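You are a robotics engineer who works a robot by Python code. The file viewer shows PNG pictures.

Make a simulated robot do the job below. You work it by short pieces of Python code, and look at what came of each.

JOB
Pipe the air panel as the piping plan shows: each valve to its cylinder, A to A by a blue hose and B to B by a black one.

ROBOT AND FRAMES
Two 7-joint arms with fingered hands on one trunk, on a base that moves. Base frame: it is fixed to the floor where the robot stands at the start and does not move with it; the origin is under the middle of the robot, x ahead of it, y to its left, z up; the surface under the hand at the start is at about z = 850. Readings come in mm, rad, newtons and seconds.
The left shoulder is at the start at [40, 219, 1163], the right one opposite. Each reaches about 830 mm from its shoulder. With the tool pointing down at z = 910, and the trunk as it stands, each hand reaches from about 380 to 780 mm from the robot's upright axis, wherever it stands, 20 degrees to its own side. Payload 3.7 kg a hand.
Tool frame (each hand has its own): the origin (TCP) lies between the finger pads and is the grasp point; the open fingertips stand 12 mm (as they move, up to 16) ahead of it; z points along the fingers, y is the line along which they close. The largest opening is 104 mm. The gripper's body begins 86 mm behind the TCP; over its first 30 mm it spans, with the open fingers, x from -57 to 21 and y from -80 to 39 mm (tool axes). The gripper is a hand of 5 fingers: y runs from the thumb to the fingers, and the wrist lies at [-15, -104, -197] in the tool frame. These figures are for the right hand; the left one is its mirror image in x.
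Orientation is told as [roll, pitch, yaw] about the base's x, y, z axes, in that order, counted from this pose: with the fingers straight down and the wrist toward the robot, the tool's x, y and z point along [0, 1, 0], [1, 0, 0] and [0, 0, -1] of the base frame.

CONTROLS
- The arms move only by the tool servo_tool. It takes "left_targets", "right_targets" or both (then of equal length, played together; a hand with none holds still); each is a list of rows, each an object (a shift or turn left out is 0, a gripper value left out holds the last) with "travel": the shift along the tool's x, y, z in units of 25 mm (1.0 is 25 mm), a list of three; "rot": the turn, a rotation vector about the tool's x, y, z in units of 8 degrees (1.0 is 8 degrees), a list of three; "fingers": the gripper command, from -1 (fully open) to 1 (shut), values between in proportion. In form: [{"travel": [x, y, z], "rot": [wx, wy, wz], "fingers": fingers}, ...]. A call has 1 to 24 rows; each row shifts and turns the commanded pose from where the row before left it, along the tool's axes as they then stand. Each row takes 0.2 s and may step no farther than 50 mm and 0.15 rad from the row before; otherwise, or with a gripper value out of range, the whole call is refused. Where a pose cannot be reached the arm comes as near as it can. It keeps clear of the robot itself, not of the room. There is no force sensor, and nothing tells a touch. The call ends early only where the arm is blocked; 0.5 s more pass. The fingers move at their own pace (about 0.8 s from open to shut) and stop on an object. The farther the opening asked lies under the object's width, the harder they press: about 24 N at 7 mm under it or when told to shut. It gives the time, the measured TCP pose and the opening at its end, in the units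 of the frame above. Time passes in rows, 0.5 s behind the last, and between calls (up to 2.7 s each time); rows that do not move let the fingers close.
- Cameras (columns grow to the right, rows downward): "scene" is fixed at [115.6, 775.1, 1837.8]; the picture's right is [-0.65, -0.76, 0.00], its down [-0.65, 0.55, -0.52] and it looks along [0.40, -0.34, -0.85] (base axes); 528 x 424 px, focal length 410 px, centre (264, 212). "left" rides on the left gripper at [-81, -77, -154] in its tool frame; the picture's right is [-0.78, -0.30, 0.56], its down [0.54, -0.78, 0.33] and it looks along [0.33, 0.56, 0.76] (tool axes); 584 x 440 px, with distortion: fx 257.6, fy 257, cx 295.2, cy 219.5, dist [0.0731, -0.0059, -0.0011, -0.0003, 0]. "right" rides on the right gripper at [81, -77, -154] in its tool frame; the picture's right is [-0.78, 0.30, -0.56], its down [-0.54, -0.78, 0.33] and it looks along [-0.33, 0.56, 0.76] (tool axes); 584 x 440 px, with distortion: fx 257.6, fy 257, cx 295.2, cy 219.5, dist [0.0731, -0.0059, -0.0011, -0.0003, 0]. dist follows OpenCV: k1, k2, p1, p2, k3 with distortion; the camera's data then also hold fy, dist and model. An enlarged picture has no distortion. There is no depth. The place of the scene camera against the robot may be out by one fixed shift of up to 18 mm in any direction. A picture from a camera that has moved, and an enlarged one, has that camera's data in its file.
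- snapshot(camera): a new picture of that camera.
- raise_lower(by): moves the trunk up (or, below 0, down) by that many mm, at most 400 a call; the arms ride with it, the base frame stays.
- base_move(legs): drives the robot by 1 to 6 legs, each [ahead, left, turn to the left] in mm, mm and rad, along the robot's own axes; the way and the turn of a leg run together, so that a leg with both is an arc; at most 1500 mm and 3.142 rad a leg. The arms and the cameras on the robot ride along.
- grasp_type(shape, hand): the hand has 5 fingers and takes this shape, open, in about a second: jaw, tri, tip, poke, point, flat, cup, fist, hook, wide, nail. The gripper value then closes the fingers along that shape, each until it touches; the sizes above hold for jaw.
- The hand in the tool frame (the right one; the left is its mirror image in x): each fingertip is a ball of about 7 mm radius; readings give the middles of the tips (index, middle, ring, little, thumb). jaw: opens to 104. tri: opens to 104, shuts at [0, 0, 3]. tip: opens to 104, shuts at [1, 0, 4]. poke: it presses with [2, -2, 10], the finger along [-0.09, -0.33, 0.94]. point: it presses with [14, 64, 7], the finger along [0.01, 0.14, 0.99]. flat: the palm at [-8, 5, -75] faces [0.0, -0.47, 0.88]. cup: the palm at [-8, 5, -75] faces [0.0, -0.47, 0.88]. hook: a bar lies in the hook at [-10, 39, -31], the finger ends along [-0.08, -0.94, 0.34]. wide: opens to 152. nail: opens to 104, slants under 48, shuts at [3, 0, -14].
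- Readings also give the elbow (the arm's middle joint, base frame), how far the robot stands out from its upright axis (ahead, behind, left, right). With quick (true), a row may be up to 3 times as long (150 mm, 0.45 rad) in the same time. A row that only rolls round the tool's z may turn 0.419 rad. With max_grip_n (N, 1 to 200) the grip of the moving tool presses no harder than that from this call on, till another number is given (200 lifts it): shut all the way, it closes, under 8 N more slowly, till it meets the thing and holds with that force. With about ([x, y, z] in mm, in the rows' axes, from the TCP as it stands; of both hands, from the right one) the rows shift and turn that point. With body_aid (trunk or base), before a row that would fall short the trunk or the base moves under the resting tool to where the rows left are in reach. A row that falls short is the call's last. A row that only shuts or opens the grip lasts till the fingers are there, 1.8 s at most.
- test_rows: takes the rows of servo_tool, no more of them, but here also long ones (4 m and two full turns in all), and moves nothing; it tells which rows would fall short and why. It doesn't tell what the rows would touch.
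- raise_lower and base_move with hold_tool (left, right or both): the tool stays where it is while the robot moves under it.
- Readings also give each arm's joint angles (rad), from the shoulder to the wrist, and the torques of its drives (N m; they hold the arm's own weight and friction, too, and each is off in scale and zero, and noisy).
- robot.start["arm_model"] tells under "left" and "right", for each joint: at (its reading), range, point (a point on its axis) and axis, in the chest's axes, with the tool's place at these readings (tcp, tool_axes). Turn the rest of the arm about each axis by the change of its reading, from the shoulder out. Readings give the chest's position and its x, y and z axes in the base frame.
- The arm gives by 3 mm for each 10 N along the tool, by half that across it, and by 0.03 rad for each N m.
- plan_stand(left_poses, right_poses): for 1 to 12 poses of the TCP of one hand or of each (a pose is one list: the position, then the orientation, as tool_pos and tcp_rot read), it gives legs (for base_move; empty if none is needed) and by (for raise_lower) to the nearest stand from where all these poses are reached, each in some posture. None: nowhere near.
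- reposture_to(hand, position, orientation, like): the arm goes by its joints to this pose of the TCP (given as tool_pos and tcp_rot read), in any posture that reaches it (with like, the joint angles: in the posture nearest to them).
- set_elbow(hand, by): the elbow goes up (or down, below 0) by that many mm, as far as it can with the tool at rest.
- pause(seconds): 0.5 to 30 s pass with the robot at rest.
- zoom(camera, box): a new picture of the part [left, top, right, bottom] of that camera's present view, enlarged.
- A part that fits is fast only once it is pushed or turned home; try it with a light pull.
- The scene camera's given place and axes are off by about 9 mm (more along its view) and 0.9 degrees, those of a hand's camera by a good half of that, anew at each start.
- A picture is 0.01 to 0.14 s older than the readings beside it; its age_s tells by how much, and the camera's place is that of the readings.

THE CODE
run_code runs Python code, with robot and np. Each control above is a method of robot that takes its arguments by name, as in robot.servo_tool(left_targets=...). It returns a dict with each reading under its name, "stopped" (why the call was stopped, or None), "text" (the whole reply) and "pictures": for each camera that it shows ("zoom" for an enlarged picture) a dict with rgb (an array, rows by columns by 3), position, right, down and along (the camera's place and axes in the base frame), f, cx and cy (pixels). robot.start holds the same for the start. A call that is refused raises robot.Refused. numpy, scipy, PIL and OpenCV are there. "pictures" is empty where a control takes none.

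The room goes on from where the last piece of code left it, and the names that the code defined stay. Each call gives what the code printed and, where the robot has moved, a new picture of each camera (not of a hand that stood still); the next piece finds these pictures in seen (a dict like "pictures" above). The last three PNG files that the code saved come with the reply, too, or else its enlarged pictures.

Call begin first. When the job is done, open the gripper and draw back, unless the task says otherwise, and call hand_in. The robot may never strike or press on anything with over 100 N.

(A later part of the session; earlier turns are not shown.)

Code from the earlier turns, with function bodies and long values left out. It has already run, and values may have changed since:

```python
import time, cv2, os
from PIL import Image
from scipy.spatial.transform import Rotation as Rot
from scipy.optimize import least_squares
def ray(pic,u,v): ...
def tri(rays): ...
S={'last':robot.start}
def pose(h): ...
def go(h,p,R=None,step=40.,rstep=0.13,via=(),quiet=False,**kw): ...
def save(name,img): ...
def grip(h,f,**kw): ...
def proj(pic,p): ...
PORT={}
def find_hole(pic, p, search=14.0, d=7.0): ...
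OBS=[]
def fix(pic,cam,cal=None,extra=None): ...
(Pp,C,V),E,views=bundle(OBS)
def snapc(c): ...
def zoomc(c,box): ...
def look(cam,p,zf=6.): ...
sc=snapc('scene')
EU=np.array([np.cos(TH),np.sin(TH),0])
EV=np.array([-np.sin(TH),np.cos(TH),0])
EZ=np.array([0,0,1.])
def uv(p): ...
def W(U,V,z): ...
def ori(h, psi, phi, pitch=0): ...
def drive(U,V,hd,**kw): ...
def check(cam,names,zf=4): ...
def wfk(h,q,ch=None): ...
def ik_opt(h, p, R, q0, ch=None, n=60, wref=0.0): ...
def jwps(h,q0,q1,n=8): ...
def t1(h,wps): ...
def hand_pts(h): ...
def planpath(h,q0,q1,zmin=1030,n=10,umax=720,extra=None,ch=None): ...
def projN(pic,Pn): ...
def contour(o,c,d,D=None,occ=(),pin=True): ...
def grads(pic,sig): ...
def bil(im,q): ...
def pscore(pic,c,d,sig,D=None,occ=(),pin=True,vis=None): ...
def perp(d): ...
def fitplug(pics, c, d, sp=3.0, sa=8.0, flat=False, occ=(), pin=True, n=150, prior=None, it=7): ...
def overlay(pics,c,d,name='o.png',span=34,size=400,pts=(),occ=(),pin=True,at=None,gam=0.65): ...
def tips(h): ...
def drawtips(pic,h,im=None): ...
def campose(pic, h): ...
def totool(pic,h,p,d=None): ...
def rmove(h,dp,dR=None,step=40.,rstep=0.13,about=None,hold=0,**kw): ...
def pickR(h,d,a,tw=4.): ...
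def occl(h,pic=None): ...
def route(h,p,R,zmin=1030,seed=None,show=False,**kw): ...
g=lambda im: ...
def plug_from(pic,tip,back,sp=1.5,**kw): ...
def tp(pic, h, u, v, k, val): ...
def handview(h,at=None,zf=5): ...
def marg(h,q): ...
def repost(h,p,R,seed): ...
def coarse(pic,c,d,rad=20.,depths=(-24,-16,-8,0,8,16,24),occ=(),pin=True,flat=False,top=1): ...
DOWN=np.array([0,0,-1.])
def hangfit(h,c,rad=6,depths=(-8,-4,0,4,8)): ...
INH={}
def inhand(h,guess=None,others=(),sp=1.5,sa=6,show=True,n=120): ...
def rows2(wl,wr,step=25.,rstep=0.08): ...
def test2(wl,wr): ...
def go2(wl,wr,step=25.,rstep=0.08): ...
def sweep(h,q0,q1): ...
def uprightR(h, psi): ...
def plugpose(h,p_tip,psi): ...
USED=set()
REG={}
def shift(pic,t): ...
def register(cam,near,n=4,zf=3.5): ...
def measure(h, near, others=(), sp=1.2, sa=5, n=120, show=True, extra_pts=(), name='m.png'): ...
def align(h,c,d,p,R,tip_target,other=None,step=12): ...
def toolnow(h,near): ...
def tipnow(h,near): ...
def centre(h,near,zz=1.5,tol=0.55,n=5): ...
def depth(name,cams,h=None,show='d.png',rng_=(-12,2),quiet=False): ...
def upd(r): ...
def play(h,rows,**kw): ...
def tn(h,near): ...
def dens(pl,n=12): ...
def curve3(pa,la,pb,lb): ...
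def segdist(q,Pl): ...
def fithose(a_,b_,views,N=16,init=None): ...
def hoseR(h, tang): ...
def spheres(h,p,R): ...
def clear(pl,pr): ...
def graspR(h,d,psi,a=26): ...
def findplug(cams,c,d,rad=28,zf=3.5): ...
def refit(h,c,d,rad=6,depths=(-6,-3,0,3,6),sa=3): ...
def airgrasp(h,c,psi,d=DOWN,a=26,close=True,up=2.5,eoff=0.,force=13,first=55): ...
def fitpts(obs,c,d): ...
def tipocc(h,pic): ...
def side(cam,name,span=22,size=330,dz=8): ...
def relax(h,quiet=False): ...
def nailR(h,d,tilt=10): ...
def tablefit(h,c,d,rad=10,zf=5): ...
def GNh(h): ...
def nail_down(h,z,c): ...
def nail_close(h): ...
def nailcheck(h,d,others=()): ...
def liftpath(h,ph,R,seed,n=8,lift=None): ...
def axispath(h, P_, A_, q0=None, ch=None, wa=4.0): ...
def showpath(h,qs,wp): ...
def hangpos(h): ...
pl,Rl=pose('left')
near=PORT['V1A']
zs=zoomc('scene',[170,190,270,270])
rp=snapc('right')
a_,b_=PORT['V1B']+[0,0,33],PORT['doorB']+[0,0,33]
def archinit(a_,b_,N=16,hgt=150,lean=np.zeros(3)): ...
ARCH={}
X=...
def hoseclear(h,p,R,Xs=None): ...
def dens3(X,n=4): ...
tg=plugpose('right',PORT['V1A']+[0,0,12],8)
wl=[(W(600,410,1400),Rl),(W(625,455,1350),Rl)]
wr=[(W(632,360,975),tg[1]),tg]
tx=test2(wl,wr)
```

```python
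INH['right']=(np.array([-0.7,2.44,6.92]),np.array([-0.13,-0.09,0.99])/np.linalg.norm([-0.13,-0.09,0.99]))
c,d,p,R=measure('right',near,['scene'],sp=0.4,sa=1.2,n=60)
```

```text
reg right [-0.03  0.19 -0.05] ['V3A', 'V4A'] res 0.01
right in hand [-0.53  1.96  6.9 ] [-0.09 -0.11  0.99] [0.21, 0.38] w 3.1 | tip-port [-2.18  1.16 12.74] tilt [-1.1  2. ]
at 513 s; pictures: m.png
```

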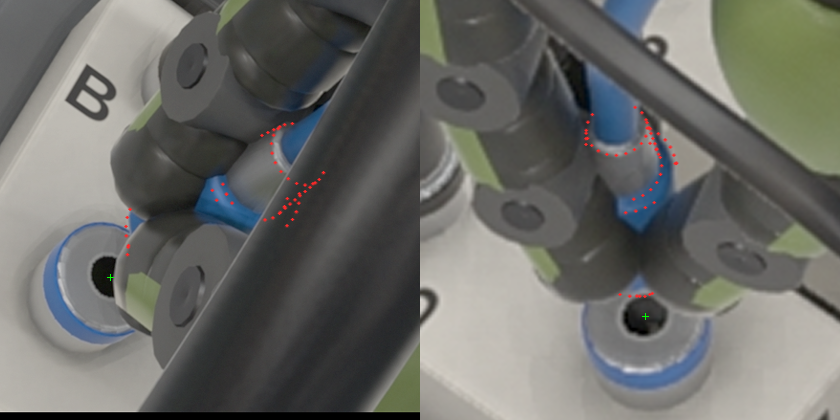

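```python
tt=INH['right'][0]+20.5*INH['right'][1]
rmove('left',[0,0,-6])
rmove('right',W(2,-1,-6),Rot.from_euler('z',12,degrees=True).as_matrix(),about=tt,step=5,rstep=0.05)
c,d,p,R=measure('right',near,['scene'],sp=0.7,sa=2.5,n=100)
```

```text
reg right [-0.33  0.45 -0.02] ['V3A', 'V3B', 'V4A', 'V4B'] res 0.04
right in hand [-0.42  3.2   6.64] [-0.09 -0.03  1.  ] [0.41, 0.35] w 3.1 | tip-port [2.22 1.57 6.94] tilt [2.2 3.2]
at 515 s; pictures: scene, right, left, m.png
```

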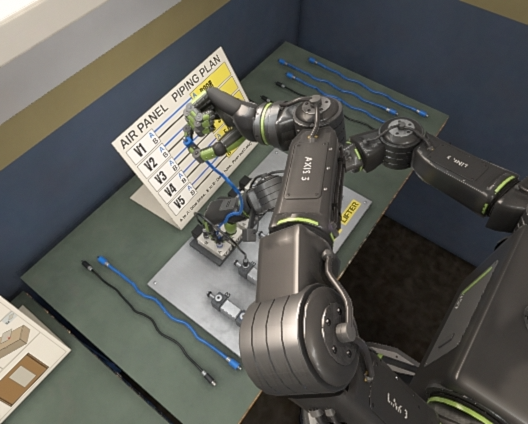

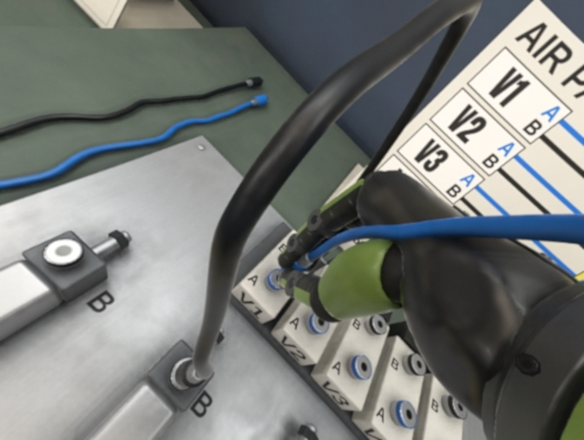

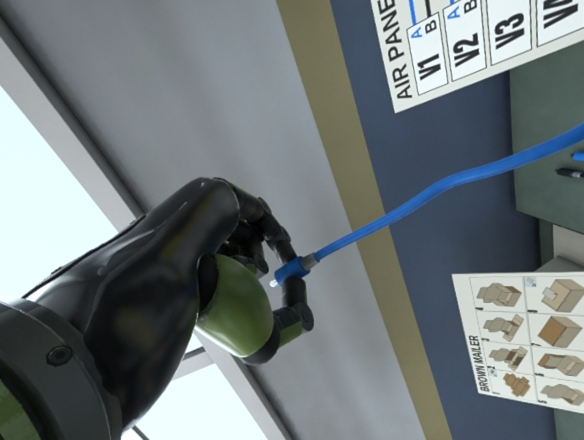

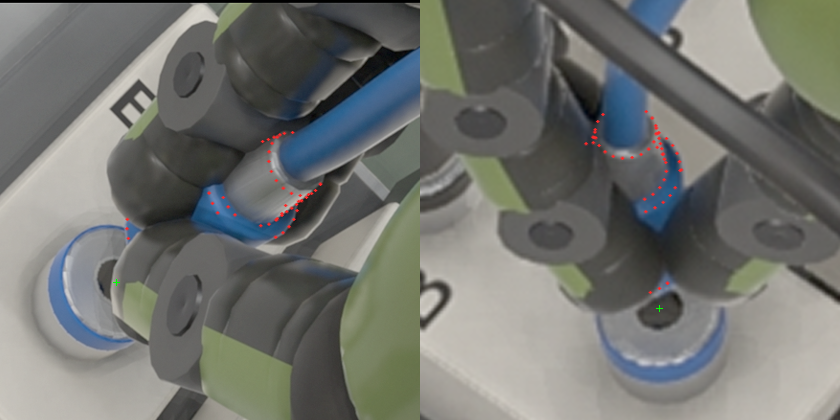

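```python
v=(sc['position']-near)*[1,1,0];v/=np.linalg.norm(v);axl=np.cross(v,EZ)
dRl=Rot.from_rotvec(axl*np.radians(17)).as_matrix();print(uv(dRl@EZ))
rmove('right',W(-8,-10,18),step=8);rmove('right',[0,0,0],dRl,about=tt,rstep=0.05)
c,d,p,R=measure('right',near,['scene'],sp=0.9,sa=3,n=120)
```

```text
[ 0.22 -0.19  0.96]
 reg right [0.5  0.63 0.34] ['V1A', 'V3A', 'viceB', 'V4A'] res 0.33
right in hand [-1.3   4.    8.29] [-0.05 -0.09  0.99] [0.43, 0.32] w 3.1 | tip-port [-6.08 -9.04 22.75] tilt [-14.2  14.7]
at 519 s; pictures: scene, right, m.png
```

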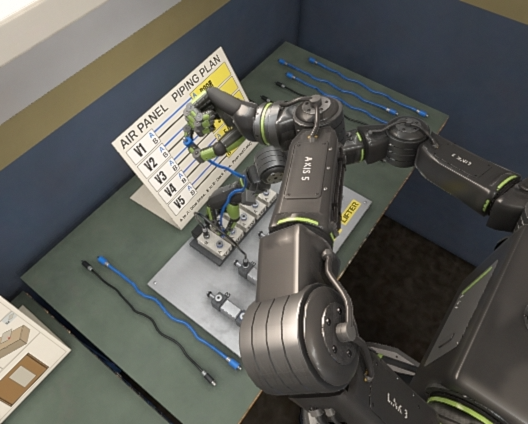

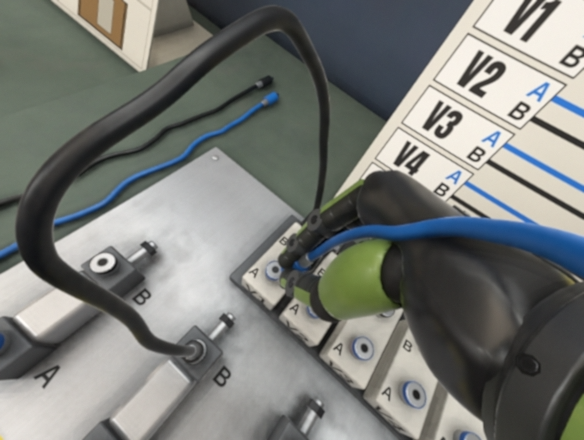

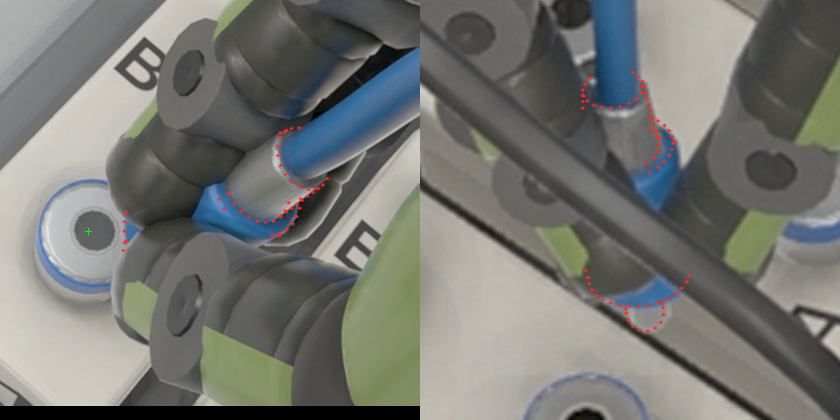

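```python
dt=np.array([-0.08,-0.08,1]);dt/=np.linalg.norm(dt);INH['right']=(np.array([-2.6,1.6,27.8])-20.5*dt,dt)
def state(h,near):
    p,R=toolnow(h,near);ct,dt=INH[h];return p+R@ct,R@dt,p,R
c,d,p,R=state('right',near);align('right',c,d,p,R,near+W(-4,-5,20))
c,d,p,R=state('right',near);align('right',c,d,p,R,near+[0,0,5])
def pushin(h,name,first=6,follow=None,cam=None,maxdef=12.,go_on=True):
    near=PORT[name];t=centre(h,near);USED.add(name);cmd=t[2];ims=[];log=[]
    for i,dz in enumerate([first,4,4,4,3,3,2]):
        rmove(h,[0,0,-dz],step=2);cmd-=dz;t=tipnow(h,near)-near;print('cmd %.1f'%cmd,uv(t),S['last'][h+'_joint torques'][:4],S['last'][h+'_grip_width'])
        if cam and i in(0,2,4):ims.append(side(cam,name))
        if i==0 and (t[2]>-2.0 or not go_on):print('first step: not clearly in');break
        if t[2]-cmd>maxdef:break
    S['defl']=t[2]-cmd
    if ims:save('t.png',np.hstack(ims))
    return t,cmd
t,cmd=pushin('right','V1A',cam='scene',go_on=False)
```

```text
centred [0.3  0.94 1.59] 4
cmd -4.4 [ 0.56 -0.43 -3.49] [17.81, -0.83, 4.77, -0.14] 1.5
first step: not clearly in
at 529 s; pictures: scene, right, _s.png, t.png
```

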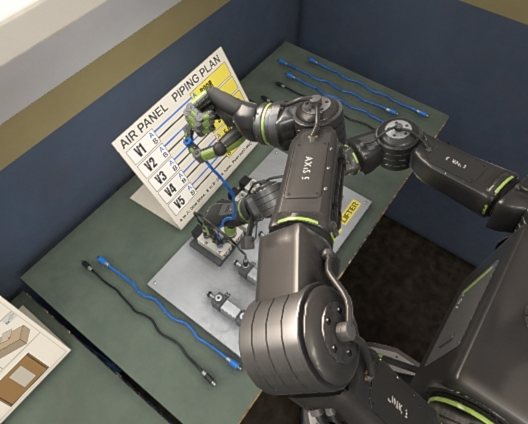

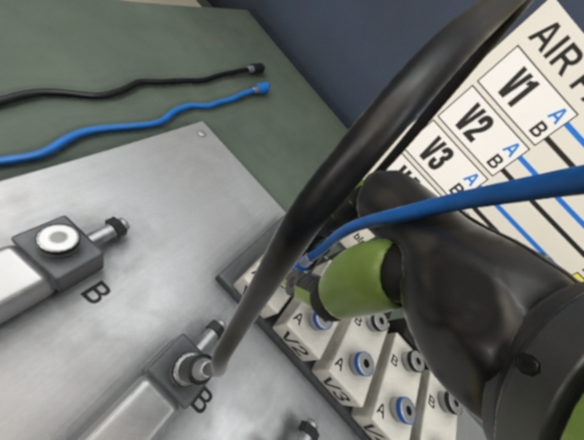

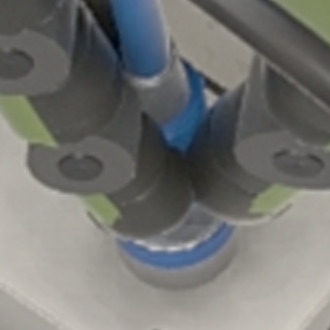

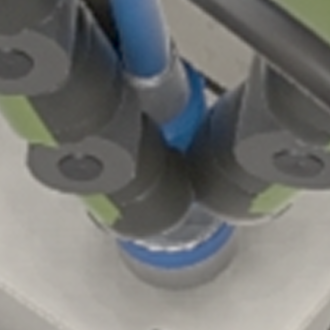

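```python
old=INH['right'];print(S['last']['right_fingertips'])
c,d,p,R=measure('right',near,['scene'],sp=1.5,sa=5,n=150)
```

```text
[[8.9, 1.9, 3.4], [-8.8, 11.3, 3.9], [-24.9, -4.8, -65.3], [-37.4, -6.2, -69.9], [1.9, -8.2, 1.9]]
 reg right [-0.86  0.3   0.39] ['V3A', 'V3B', 'V4A', 'V4B'] res 0.03
right in hand [-2.84  3.62  6.22] [-0.21 -0.09  0.97] [0.33, 0.23] w 1.5 | tip-port [ 2.29 -4.82 -2.19] tilt [ 2.3 -7.7]
at 529 s; pictures: m.png
```

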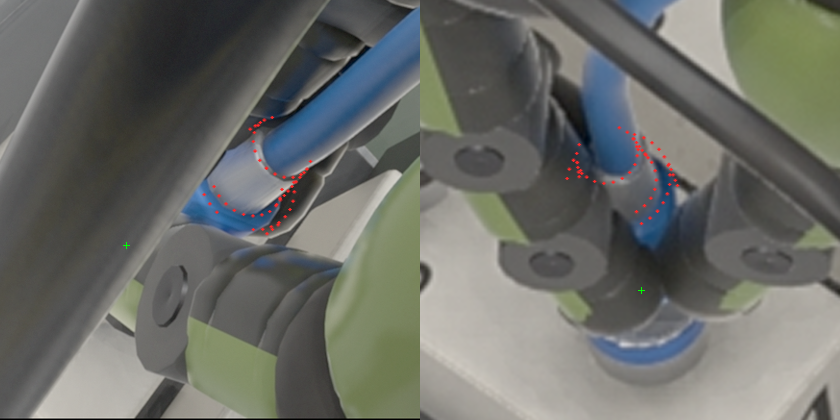

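```python
USED.discard('V1A')
rmove('right',W(0,0,10),step=3);zs=side('scene','V1A');save('t.png',zs)
rmove('right',W(-12,-22,22),step=8);rmove('right',[0,0,0],dRl,about=tt,rstep=0.05)
c,d,p,R=measure('right',near,['scene'],sp=1.5,sa=5,n=150);print(S['last']['right_fingertips'])
```

```text
reg right [ 0.46 -1.5  -0.41] ['V1A', 'V3A', 'V4A'] res 0.04
right in hand [-3.46  5.66  7.64] [-0.11 -0.02  0.99] [0.37, 0.31] w 0.7 | tip-port [ -7.97 -23.84  25.33] tilt [-9.3 10.4]
[[8.9, 1.9, 3.4], [-9.4, 10.4, 5.3], [-24.9, -4.8, -65.3], [-37.4, -6.2, -69.9], [1.3, -7.4, 2.9]]
at 534 s; pictures: scene, right, _s.png, t.png, m.png
```

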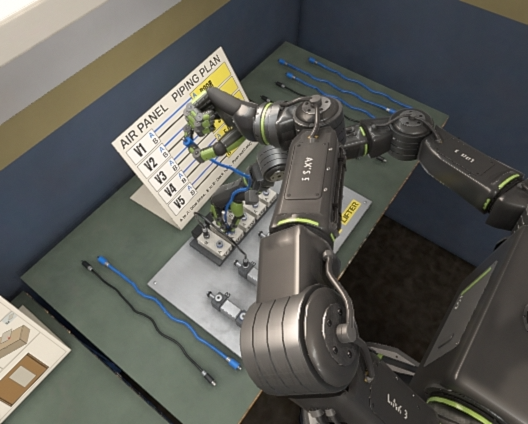

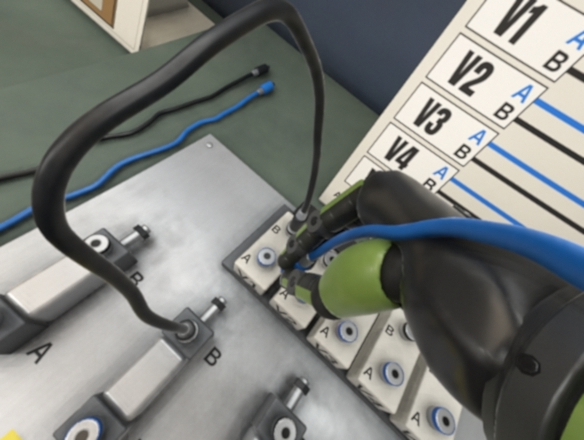

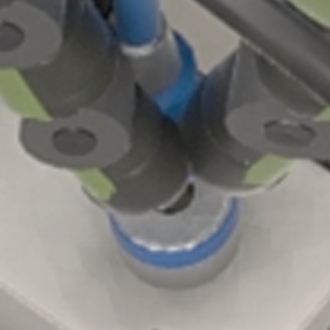

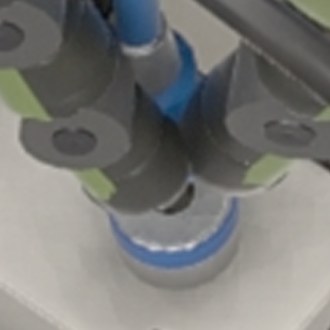

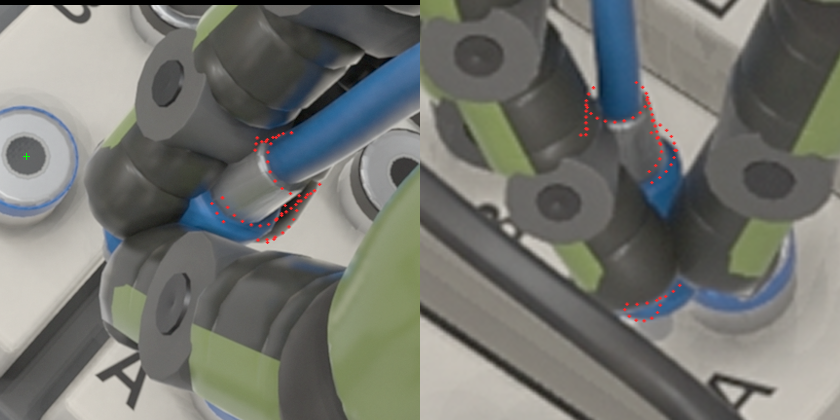

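```python
pr,Rr=pose('right');print(uv(pr),uv(pose('left')[0]))
wl=[(W(600,385,1425),Rl)];wr=[(W(585,350,995),ori('right',10,24))];print(test2(wl,wr));go2(wl,wr,step=10,rstep=0.05)
grip('right',0.25,max_grip_n=10);rmove('right',W(-5,-55,0),step=12)
go('right',pose('right')[0]+W(0,-15,0),ori('right',5,45),step=20);upd(robot.pause(seconds=2))
```

```text
[632.54 378.66 965.5 ] [ 624.46  455.82 1345.4 ]
every row is in reach
left [ 600.  386. 1423.] err [-0.  -0.6  1.8] [0. 0. 0.] w 4.9 [ 2.43 -0.05 -1.82  1.19  1.18 -1.49  0.09]
right [585. 350. 995.] err [-0.5  0.3  0.4] [ 0.2  0.1 -0.1] w 0.6 [ 1.4   0.61 -1.53  1.7   1.05 -0.86  1.2 ]
right at [499.8 405.8 995.9] err [-1.13  1.01 -0.6 ] [ 0.15 -0.19  0.04] w 38.3
at 546 s; pictures: scene, right, left
```

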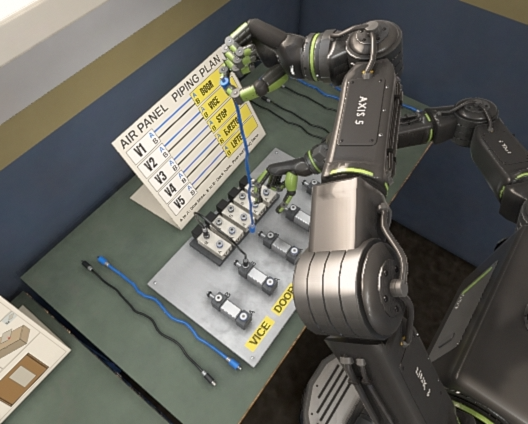

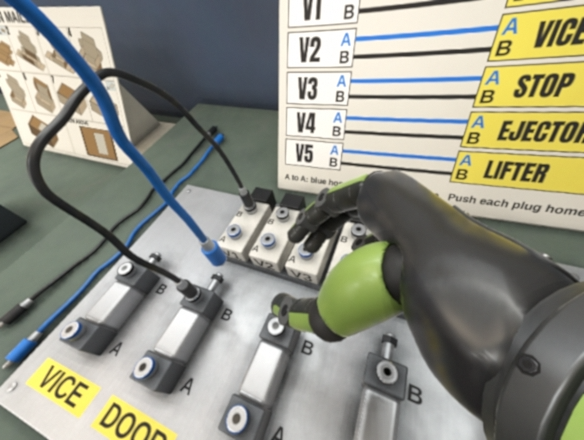

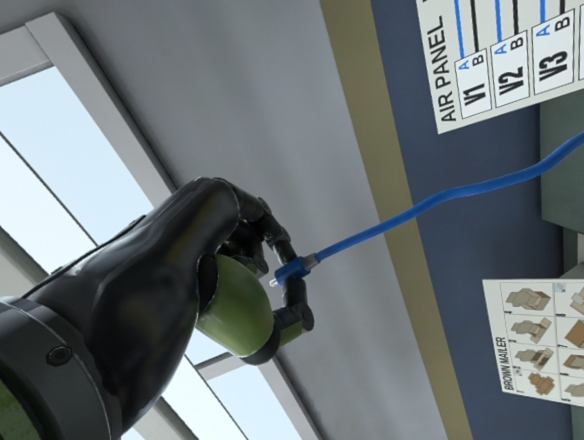

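```python
rp,sp_=snapc('right'),snapc('scene')
c,e=tri([ray(rp,215,254),ray(sp_,252,231)]);print(uv(c),e)
z,c,d,s=refit('right',c,DOWN,8,(-10,-5,0,5,10),sa=4);print(uv(c),uv(d),s)
o=airgrasp('right',c,5,DOWN,a=46,eoff=-0.3,up=1.5,force=9,first=45)
c,d,p,R=measure('right',near,['scene'],sp=1.0,sa=4,n=100)
```

```text
[573.07 359.69 980.19] [2.455913871765613, 2.455913871765703]
[575.08 359.89 983.82] [ 0.  0. -1.] [0.5]
right at [491.1 439.4 986. ] err [ 0.19 -1.56  0.46] [-0.21  0.05 -0.25] w 38.3
[574.41 358.83 984.35] [ 0.01  0.03 -1.  ] [0.5]
[575.23 358.4  984.09] [-0.    0.01 -1.  ] [0.5]
off e,y,d [-1.2 -1.4 -2.2] [0.5]
off e,y,d [ 0.4  0.9 -0.4] [0.49]
[[8.8, 6.2, 4.1], [-9.3, 10.2, 3.2], [-25.0, -4.1, -66.2], [-37.0, -6.5, -70.2], [0.3, -11.4, 3.2]]
right in hand [-0.6   0.39  3.65] [-0.56  0.03  0.83] a=33.9 [0.48] w 5.9
 reg right [-0.49  0.82 -0.02] ['ejB', 'viceB'] res 0.07
right in hand [-0.39  0.32  3.33] [-0.55  0.03  0.83] [0.47, 0.38] w 5.9 | tip-port [-66.17 -46.33  55.02] tilt [ 1.  12.7]
at 562 s; pictures: scene, right, o.png, ih_right.png, m.png
```

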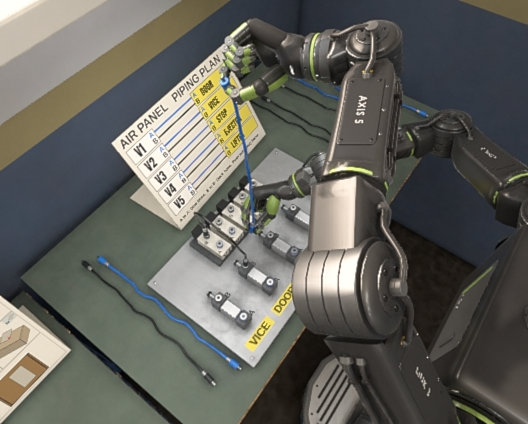

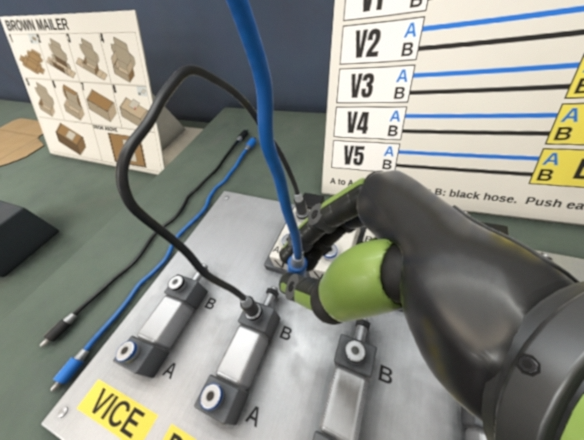

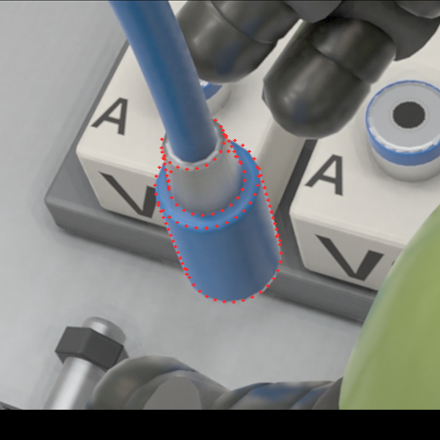

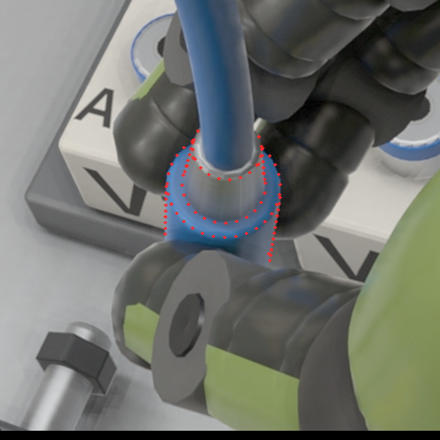

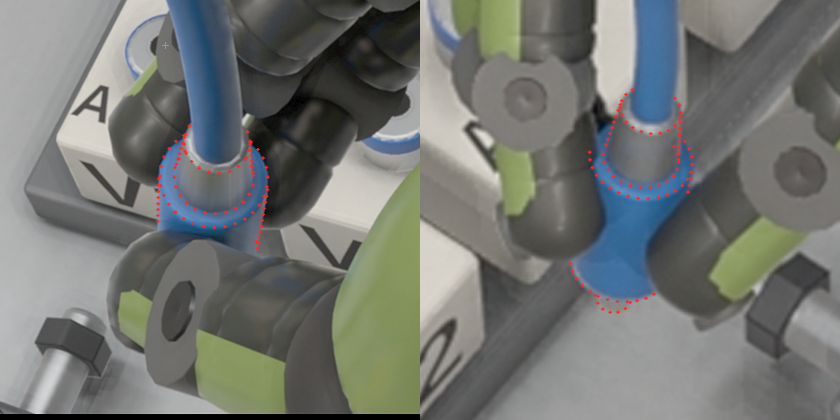

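```python
tg=plugpose('right',PORT['V1A']+[0,0,7],5)
wl=[(W(655,400,1400),Rl),(W(660,430,1366),Rl)];wr=[(tg[0]+W(-4,-25,28),tg[1]),tg];tx=test2(wl,wr);print(tx)
go2(wl,wr,step=14,rstep=0.06)
c,d,p,R=measure('right',near,['scene'],sp=1.0,sa=4,n=100)
```

```text
every row is in reach
left [ 660.  430. 1365.] err [-0.2 -0.4  1. ] [ 0.   0.1 -0. ] w 4.9 [ 2.18  0.08 -1.72  1.25  0.9  -1.48  0.08]
right [642. 406. 942.] err [-0.3 -0.4 -0.9] [0.1 0.1 0.1] w 5.8 [ 1.28  0.39 -1.51  1.32  1.09 -0.66  1.19]
 reg right [-1.03 -0.56 -0.01] ['viceB'] res 0.00
right in hand [-1.74  1.21  5.25] [-0.52  0.01  0.86] [0.48, 0.38] w 5.8 | tip-port [0.38 1.59 4.6 ] tilt [-1.6  2.4]
at 565 s; pictures: scene, right, left, m.png
```

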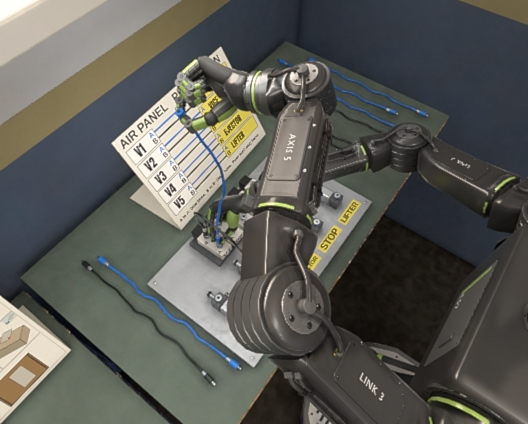

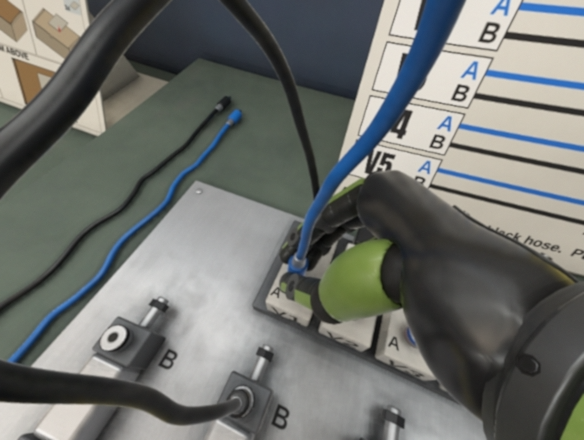

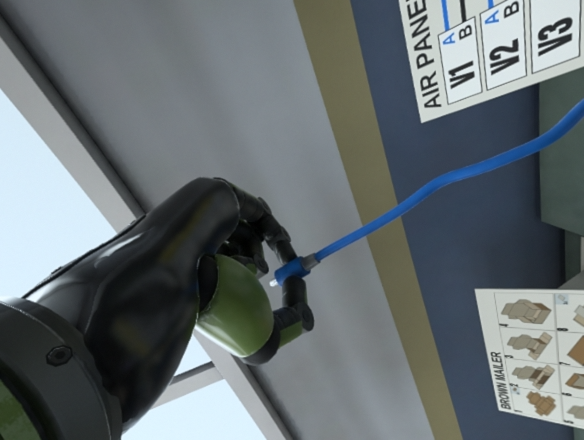

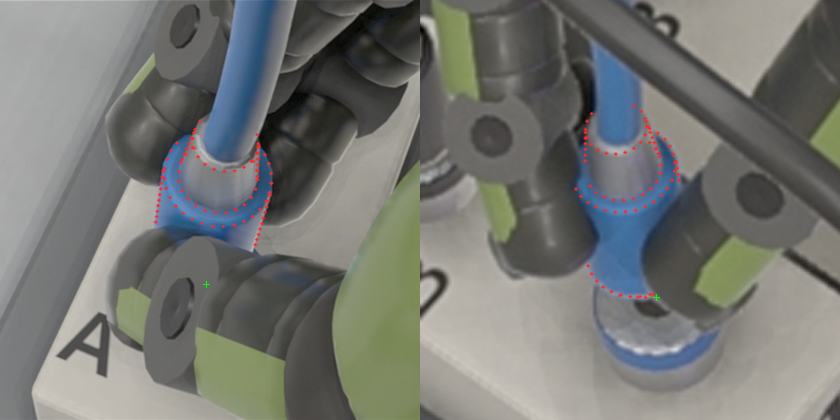

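```python
import glob
fs=sorted(glob.glob('*_zoom.png'));print(len(fs),fs[:3]);im=Image.open(fs[20]);print(im.info)
print(len(views),V.shape)
```

```text
0 []
Traceback (most recent call last):
  File "code129", line 2, in <module>
    fs=sorted(glob.glob('*_zoom.png'));print(len(fs),fs[:3]);im=Image.open(fs[20]);print(im.info)
                                                                           ~~^^^^
IndexError: list index out of range
at 565 s; pictures: none, as the robot has not moved
```

```python
print(os.getcwd());fs=sorted(os.listdir('.'));print(len(fs),fs[:40])
```

```text
/workdir/runs/start0
31 ['.link', '.mark', '.new', '.shown', '_s.png', 'd0.png', 'd1.png', 'd2.png', 'e.png', 'f.png', 'g1.png', 'g2.png', 'ih_left.png', 'ih_right.png', 'm.png', 'm0.png', 'm1.png', 'm2.png', 'm3.png', 'now.json', 'o.png', 'pics', 'printed.txt', 's1.png', 't.png', 't0.png', 't1.png', 't2.png', 't3.png', 'w1.png', 'w2.png']
at 565 s; pictures: none, as the robot has not moved
```

```python
fs=sorted(glob.glob('pics/*_zoom.png'));print(len(fs),fs[:3]);im=Image.open(fs[20]);print(fs[20],im.info)
print(len(views),V.shape)
```

```text
704 ['pics/002_zoom.png', 'pics/003_zoom.png', 'pics/004_zoom.png']
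pics/039_zoom.png {}
13 (13, 6)
at 565 s; pictures: none, as the robot has not moved
```

```python
im.load();print(getattr(im,'text',None))
early=[f for f in fs if 18<int(os.path.basename(f).split('_')[0])<128]
IM={f:np.array(Image.open(f).convert('RGB')) for f in early}
grp={}
for o in OBS:grp.setdefault((o['view'],o['pic']['cx'],o['pic']['cy']),[]).append(o)
SRC=[]
for k,L in grp.items():
    pic=fix(L[0]['pic'],L[0]['cam'],None,V[views.index(k[0])]);best=[]
    for f,rgb in IM.items():
        if rgb.shape[1]!=584:continue
        ok=True;e=0
        for o in L:
            u,v_=np.round(o['uv']).astype(int)
            if rgb[v_,u].mean()>110:ok=False;break
        if not ok:continue
        q=dict(pic,rgb=rgb)
        for o in L:
            b=find_hole(q,PORT[o['name']],2)
            if b is None or np.linalg.norm(b[1]-o['uv'])>0.4:ok=False;break
        if ok:best.append(q)
    if len(best)==1:best[0]['view']=k[0];SRC.append(best[0])
print(len(grp),len(SRC))
def ortho(pic,U0,V0,z,half,res=3.):
    n=int(round(2*half*res))+1;a=np.linspace(half,-half,n);UU,VV=np.meshgrid(U0+a,V0+a,indexing='ij')
    Pn=UU.reshape(-1,1)*EU+VV.reshape(-1,1)*EV+z*EZ
    if ((Pn-pic['position'])@pic['along']).min()<30:return None,None
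    q=projN(pic,Pn).astype(np.float32).reshape(n,n,2);H,W_=pic['rgb'].shape[:2]
    if 'gray' not in pic:pic['gray']=cv2.GaussianBlur(np.sqrt(pic['rgb'].astype(np.float32).mean(2)),(0,0),.8)
    return cv2.remap(pic['gray'],q[...,0],q[...,1],cv2.INTER_LINEAR),(q[...,0]>1)&(q[...,0]<W_-2)&(q[...,1]>1)&(q[...,1]<H-2)
def ncc(a,b):a=a-a.mean();b=b-b.mean();return float((a*b).sum()/np.sqrt((a*a).sum()*(b*b).sum()+1e-9))
def agree(U0,V0,z,half=10):
    ps=[]
    for s in SRC:
        a,m=ortho(s,U0,V0,z,half,2.)
        if a is not None and m.all():ps.append(a)
    if len(ps)<3:return 0,len(ps)
    M=np.array([[ncc(a,b) for a in ps] for b in ps]);v=M[np.triu_indices(len(ps),1)];return np.percentile(v,70),len(ps)
for nm,U0,V0,zs in[('plate',554,280,np.arange(851,860,1.)),('plate',479,175,np.arange(851,860,1.)),('valve',626,318,np.arange(894,904,1.)),('valve',670,268,np.arange(894,904,1.))]:
    print(nm,[(z_,round(agree(U0,V0,z_)[0],2)) for z_ in zs])
```

```text
{}
59 59
plate [(np.float64(851.0), np.float64(0.44)), (np.float64(852.0), np.float64(0.41)), (np.float64(853.0), np.float64(0.46)), (np.float64(854.0), np.float64(0.53)), (np.float64(855.0), np.float64(0.6)), (np.float64(856.0), np.float64(0.76)), (np.float64(857.0), np.float64(0.85)), (np.float64(858.0), np.float64(0.92)), (np.float64(859.0), np.float64(0.96))]
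plate [(np.float64(851.0), np.float64(0.35)), (np.float64(852.0), np.float64(0.31)), (np.float64(853.0), np.float64(0.32)), (np.float64(854.0), np.float64(0.38)), (np.float64(855.0), np.float64(0.44)), (np.float64(856.0), np.float64(0.54)), (np.float64(857.0), np.float64(0.67)), (np.float64(858.0), np.float64(0.8)), (np.float64(859.0), np.float64(0.89))]
valve [(np.float64(894.0), np.float64(0.84)), (np.float64(895.0), np.float64(0.83)), (np.float64(896.0), np.float64(0.86)), (np.float64(897.0), np.float64(0.91)), (np.float64(898.0), np.float64(0.94)), (np.float64(899.0), np.float64(0.95)), (np.float64(900.0), np.float64(0.9)), (np.float64(901.0), np.float64(0.84)), (np.float64(902.0), np.float64(0.78)), (np.float64(903.0), np.float64(0.72))]
valve [(np.float64(894.0), np.float64(0.42)), (np.float64(895.0), np.float64(0.44)), (np.float64(896.0), np.float64(0.52)), (np.float64(897.0), np.float64(0.66)), (np.float64(898.0), np.float64(0.83)), (np.float64(899.0), np.float64(0.9)), (np.float64(900.0), np.float64(0.85)), (np.float64(901.0), np.float64(0.72)), (np.float64(902.0), np.float64(0.61)), (np.float64(903.0), np.float64(0.56))]
at 565 s; pictures: none, as the robot has not moved
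```

```python
zs=np.arange(858,862,.4);a=[agree(554,280,z_)[0]+agree(479,175,z_)[0]+agree(430,307,z_)[0] for z_ in zs];ZP=zs[int(np.argmax(a))];print(ZP,np.round(a,2))
zs=np.arange(898,900.1,.25);a=[agree(626,318,z_)[0]+agree(670,268,z_)[0]+agree(670,368,z_)[0] for z_ in zs];ZV=zs[int(np.argmax(a))];print(ZV,np.round(a,2))
def mosaic(z,U0,V0,half,res=2.):
    st=[]
    for s in SRC:
        a,m=ortho(s,U0,V0,z,half,res)
        if a is not None and m.any():st.append(np.where(m,a/np.percentile(a[m],80),np.nan))
    import warnings
    with warnings.catch_warnings():
        warnings.simplefilter('ignore');return np.nan_to_num(np.nanmedian(st,0))
A=mosaic(ZP,570,305,290,1.5);B=mosaic(ZV,660,305,140,3)
save('t1.png',(np.clip(A[150:720],0,1.2)**2/1.44*255).astype(np.uint8));save('t2.png',(np.clip(B[270:600],0,1.2)**2/1.44*255).astype(np.uint8));print(A.shape,B.shape)
```

```text
859.1999999999999 [2.45 2.64 2.78 2.83 2.79 2.66 2.47 2.27 2.08 1.91]
899.0 [2.68 2.73 2.76 2.79 2.79 2.78 2.77 2.73 2.69]
(871, 871) (841, 841)
at 565 s; pictures: t1.png, t2.png
```

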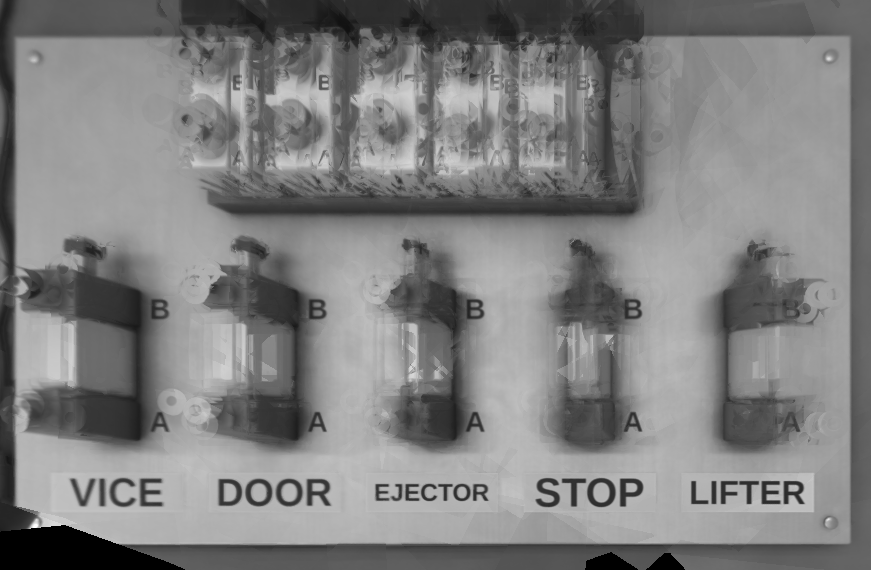

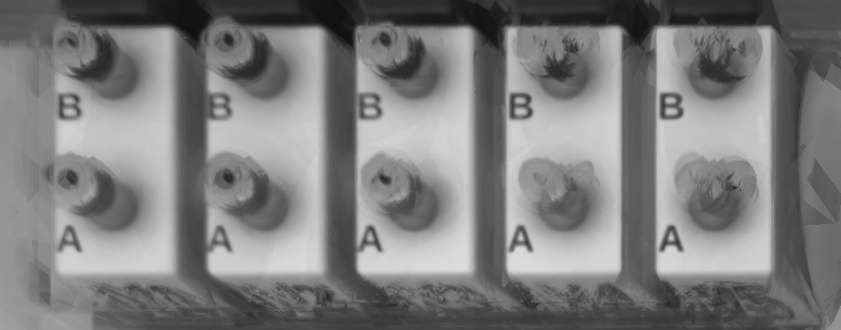

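```python
LM={}
for i,n in enumerate(['vice','door','ej','stop','lift']):
    V0=488.3-105.2*i
    for L_,U0 in(('B',554.),('A',478.7)):LM['p'+n+L_]=[U0,V0,ZP,8,None]
    for j,dv in enumerate((47,12)):LM['l'+n+str(j)]=[431.3,V0+dv,ZP,11,None]
    V0=422-50.15*i
    for L_,U0 in(('B',674.3),('A',630.3)):LM['v%d%s'%(i+1,L_)]=[U0,V0-0.5,ZV,5.33,None]
for k,l in LM.items():l[4]=mosaic(l[2],l[0],l[1],l[3],3.).astype(np.float32)
for L_ in'AB':LM['plift'+L_][4]=LM['pstop'+L_][4];LM['plift'+L_][1]=LM['pstop'+L_][1]-105.25;LM['plift'+L_][0]=LM['pstop'+L_][0]
save('t1.png',(np.clip(np.vstack([np.hstack([cv2.resize(l[4],(80,80)) for l in list(LM.values())[j::3]]) for j in range(3)]),0,1.2)**2/1.44*255).astype(np.uint8))
def find_lm(pic,k,rad=5):
    U0,V0,z_,half,T=LM[k];a,m=ortho(pic,U0,V0,z_,half+rad,3.)
    if a is None or not m.all():return None
    r=cv2.matchTemplate(a,T,cv2.TM_CCOEFF_NORMED);_,mx,_,(j,i)=cv2.minMaxLoc(r)
    if mx<0.88 or not(0<i<r.shape[0]-1 and 0<j<r.shape[1]-1):return None
    di=(r[i-1,j]-r[i+1,j])/(2*(r[i-1,j]-2*mx+r[i+1,j]));dj=(r[i,j-1]-r[i,j+1])/(2*(r[i,j-1]-2*mx+r[i,j+1]));c0=(r.shape[0]-1)/2
    return proj(pic,W(U0-(i+di-c0)/3,V0-(j+dj-c0)/3,z_))
def register(cam,near,n=6,zf=2.6):
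    if cam=='scene':return np.zeros(3)
    if S.get('fullt_'+cam)!=S['last']['time']:S['full_'+cam]=snapc(cam);S['fullt_'+cam]=S['last']['time']
    full=S['full_'+cam];H,W_=full['rgb'].shape[:2];data=[];pics=[]
    cand=[(k,PORT[k]) for k in PORT if k not in USED]+[(k,W(*l[:3])) for k,l in LM.items()]
    ph,Rh=campose(full,cam);A,rr=spheres(cam,ph,Rh);A,rr=A[1:8],rr[1:8]*0.6
    for nm,p in sorted(cand,key=lambda t:np.linalg.norm(t[1]-near)):
        if (p-full['position'])@full['along']<50 or np.linalg.norm(p-near)>260:continue
        u=proj(full,p)
        if not(18<u[0]<W_-18 and 18<u[1]<H-18):continue
        v=p-full['position'];v/=np.linalg.norm(v)
        if (np.linalg.norm(np.cross(A-full['position'],v),axis=1)<rr).any():continue
        z=None
        for q in pics:
            w=proj(q,p);m=q['f']/((p-q['position'])@q['along'])*(14 if nm in PORT else LM[nm][3]*1.4+6)
            if m<w[0]<W_-m and m<w[1]<H-m:z=q;break
        if z is None:
            if len(pics)>=4:continue
            z=look(cam,p,zf*max(1,np.linalg.norm(p-full['position'])/280));pics.append(z)
        if nm in PORT:
            b=find_hole(z,p,7)
            if b is not None and 5.8<b[2]<7.4:data.append((z,p,b[1],nm))
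        else:
            b=find_lm(z,nm)
            if b is not None:data.append((z,p,b,nm))
        if len(data)>=n:break
    t0=(pose(cam)[0]-ph)*0.4
    def res(t):return np.r_[np.ravel([(proj(shift(z,t),p)-u)*((p-z['position'])@z['along'])/z['f']/(0.1+np.linalg.norm(p-near)/1000) for z,p,u,_ in data]),(t-t0)/np.array([3,3,.7])]
    s=least_squares(res,np.zeros(3),loss='soft_l1')
    print(' reg',cam,s.x,[x[3] for x in data],'res %.1f'%(np.abs(s.fun[:-3]).max() if data else 99))
    REG[cam]=s.x;S['nreg']=len(data);return s.x
c,d,p,R=measure('right',near,['scene'],sp=1.0,sa=3,n=100)
```

```text
reg right [-1.1  -0.72  0.26] ['pviceB', 'viceB'] res 0.5
right in hand [-1.85  1.17  5.49] [-0.51 -0.    0.86] [0.49, 0.37] w 5.8 | tip-port [-0.09  1.57  4.63] tilt [-2.5  2.6]
at 565 s; pictures: t1.png, m.png
```

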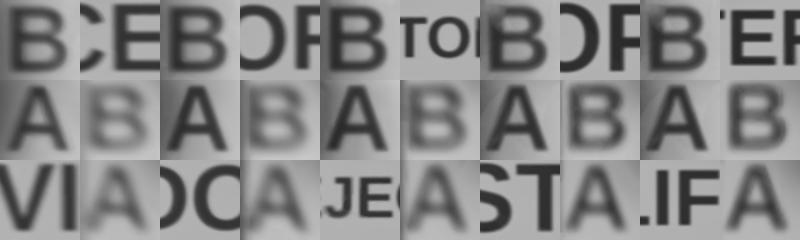

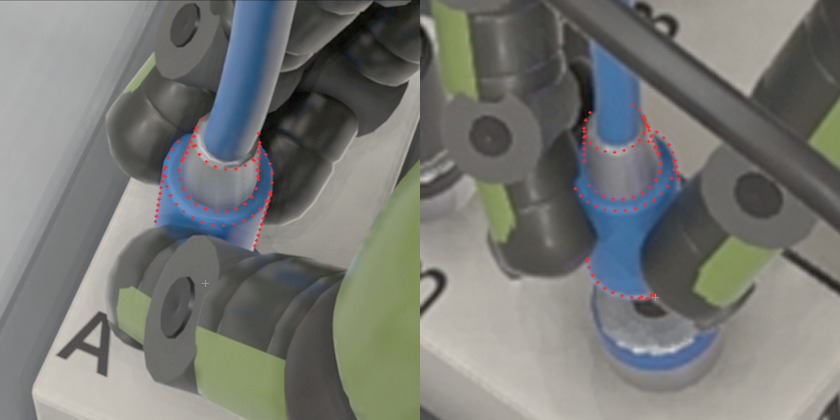

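```python
for i in range(1,6):
    for L_ in'AB':
        if i==4:continue
        dv=uv(PORT['V%dA'%i]+PORT['V%dB'%i]-PORT['V4A']-PORT['V4B'])/2
        l=LM['v4'+L_];LM['v%d%s'%(i,L_)]=[l[0]+dv[0],l[1]+dv[1],l[2]+dv[2],l[3],l[4]]
zz=look('right',W(*LM['v1A'][:3]),2.6)
U0,V0,z_,half,T=LM['v1A'];a,m=ortho(zz,U0,V0,z_,half+5,3.);print(m.all(),cv2.matchTemplate(a,T,cv2.TM_CCOEFF_NORMED).max())
zz=look('right',W(*LM['pdoorB'][:3]),2.6)
U0,V0,z_,half,T=LM['pdoorB'];a2,m=ortho(zz,U0,V0,z_,half+5,3.);print(m.all(),cv2.matchTemplate(a2,T,cv2.TM_CCOEFF_NORMED).max())
register('right',near)
```

```text
True 0.8625061
False 0.9559862
 reg right [-1.2  -0.01 -0.87] ['v3A', 'pviceB', 'viceB'] res 1.4
at 565 s; pictures: 1438_zoom.png, 1439_zoom.png, 1440_zoom.png
```

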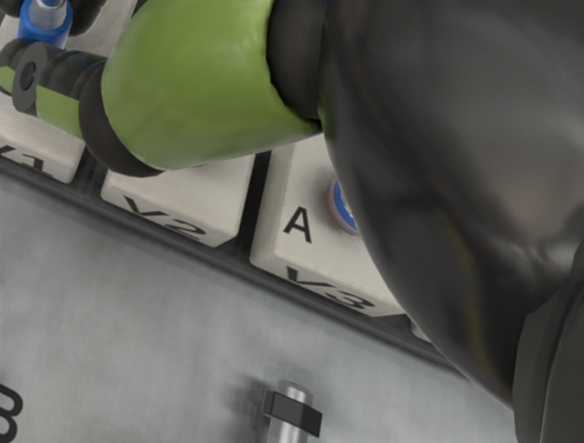

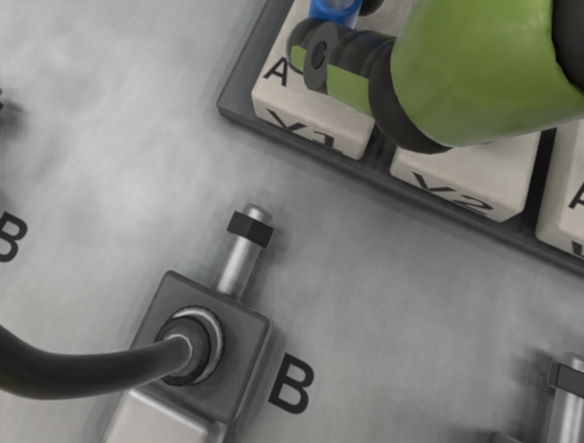

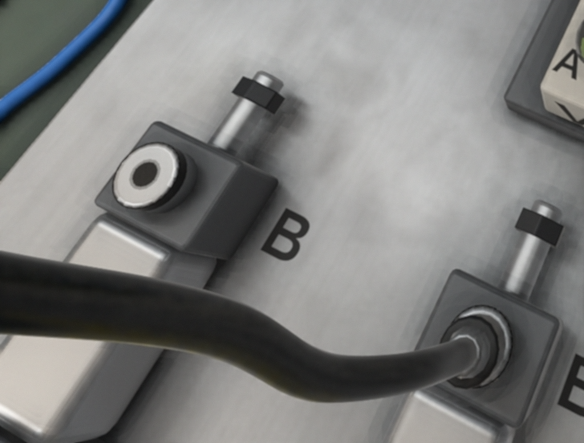

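```python
def find_lm(pic,k,rad=5):
    U0,V0,z_,half,T=LM[k];a,m=ortho(pic,U0,V0,z_,half+rad,3.)
    if a is None:return None
    r=cv2.matchTemplate(a,T,cv2.TM_CCOEFF_NORMED);_,mx,_,(j,i)=cv2.minMaxLoc(r)
    if mx<0.84 or not(0<i<r.shape[0]-1 and 0<j<r.shape[1]-1) or not m[i:i+T.shape[0],j:j+T.shape[1]].all():return None
    di=(r[i-1,j]-r[i+1,j])/(2*(r[i-1,j]-2*mx+r[i+1,j]));dj=(r[i,j-1]-r[i,j+1])/(2*(r[i,j-1]-2*mx+r[i,j+1]));c0=(r.shape[0]-1)/2
    return proj(pic,W(U0-(i+di-c0)/3,V0-(j+dj-c0)/3,z_))
c,d,p,R=measure('right',near,['scene'],sp=1.0,sa=3,n=100,show=False)
align('right',c,d,p,R,near+[0,0,3]);rmove('left',[0,0,-8])
c,d,p,R=measure('right',near,['scene'],sp=0.8,sa=2.5,n=100,name='m0.png')
t,cmd=pushin('right','V1A',go_on=False)
c,d,p,R=measure('right',near,['scene'],sp=1.0,sa=3,n=100)
```

```text
reg right [-1.19 -0.02 -0.75] ['v1A', 'v3A', 'pdoorB', 'pviceB', 'viceB'] res 1.5
right in hand [-1.    0.44  4.03] [-0.51  0.    0.86] [0.5, 0.42] w 5.8 | tip-port [-0.56  2.11  5.32] tilt [-2.2  2.6]
 reg right [-0.27 -0.32 -1.26] ['v1A', 'pdoorB', 'pviceB', 'viceB'] res 0.7
right in hand [-0.74  0.19  3.61] [-0.5   0.01  0.87] [0.48, 0.42] w 5.8 | tip-port [0.47 0.48 3.9 ] tilt [0.7 1.1]
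 centred [ 0.22 -0.27  0.93] 1
cmd -5.1 [ 0.34 -0.91 -3.1 ] [16.71, -0.48, 4.79, -0.05] 4.6
first step: not clearly in
 reg right [-0.03 -0.26 -0.82] ['v1A', 'v3A', 'pdoorB', 'pviceB', 'viceB'] res 0.9
right in hand [-0.84 -0.41  2.95] [-0.44  0.03  0.9 ] [0.46, 0.42] w 4.6 | tip-port [ 0.03  0.02 -2.51] tilt [1.5 5. ]
at 568 s; pictures: scene, right, left, m0.png, m.png
```

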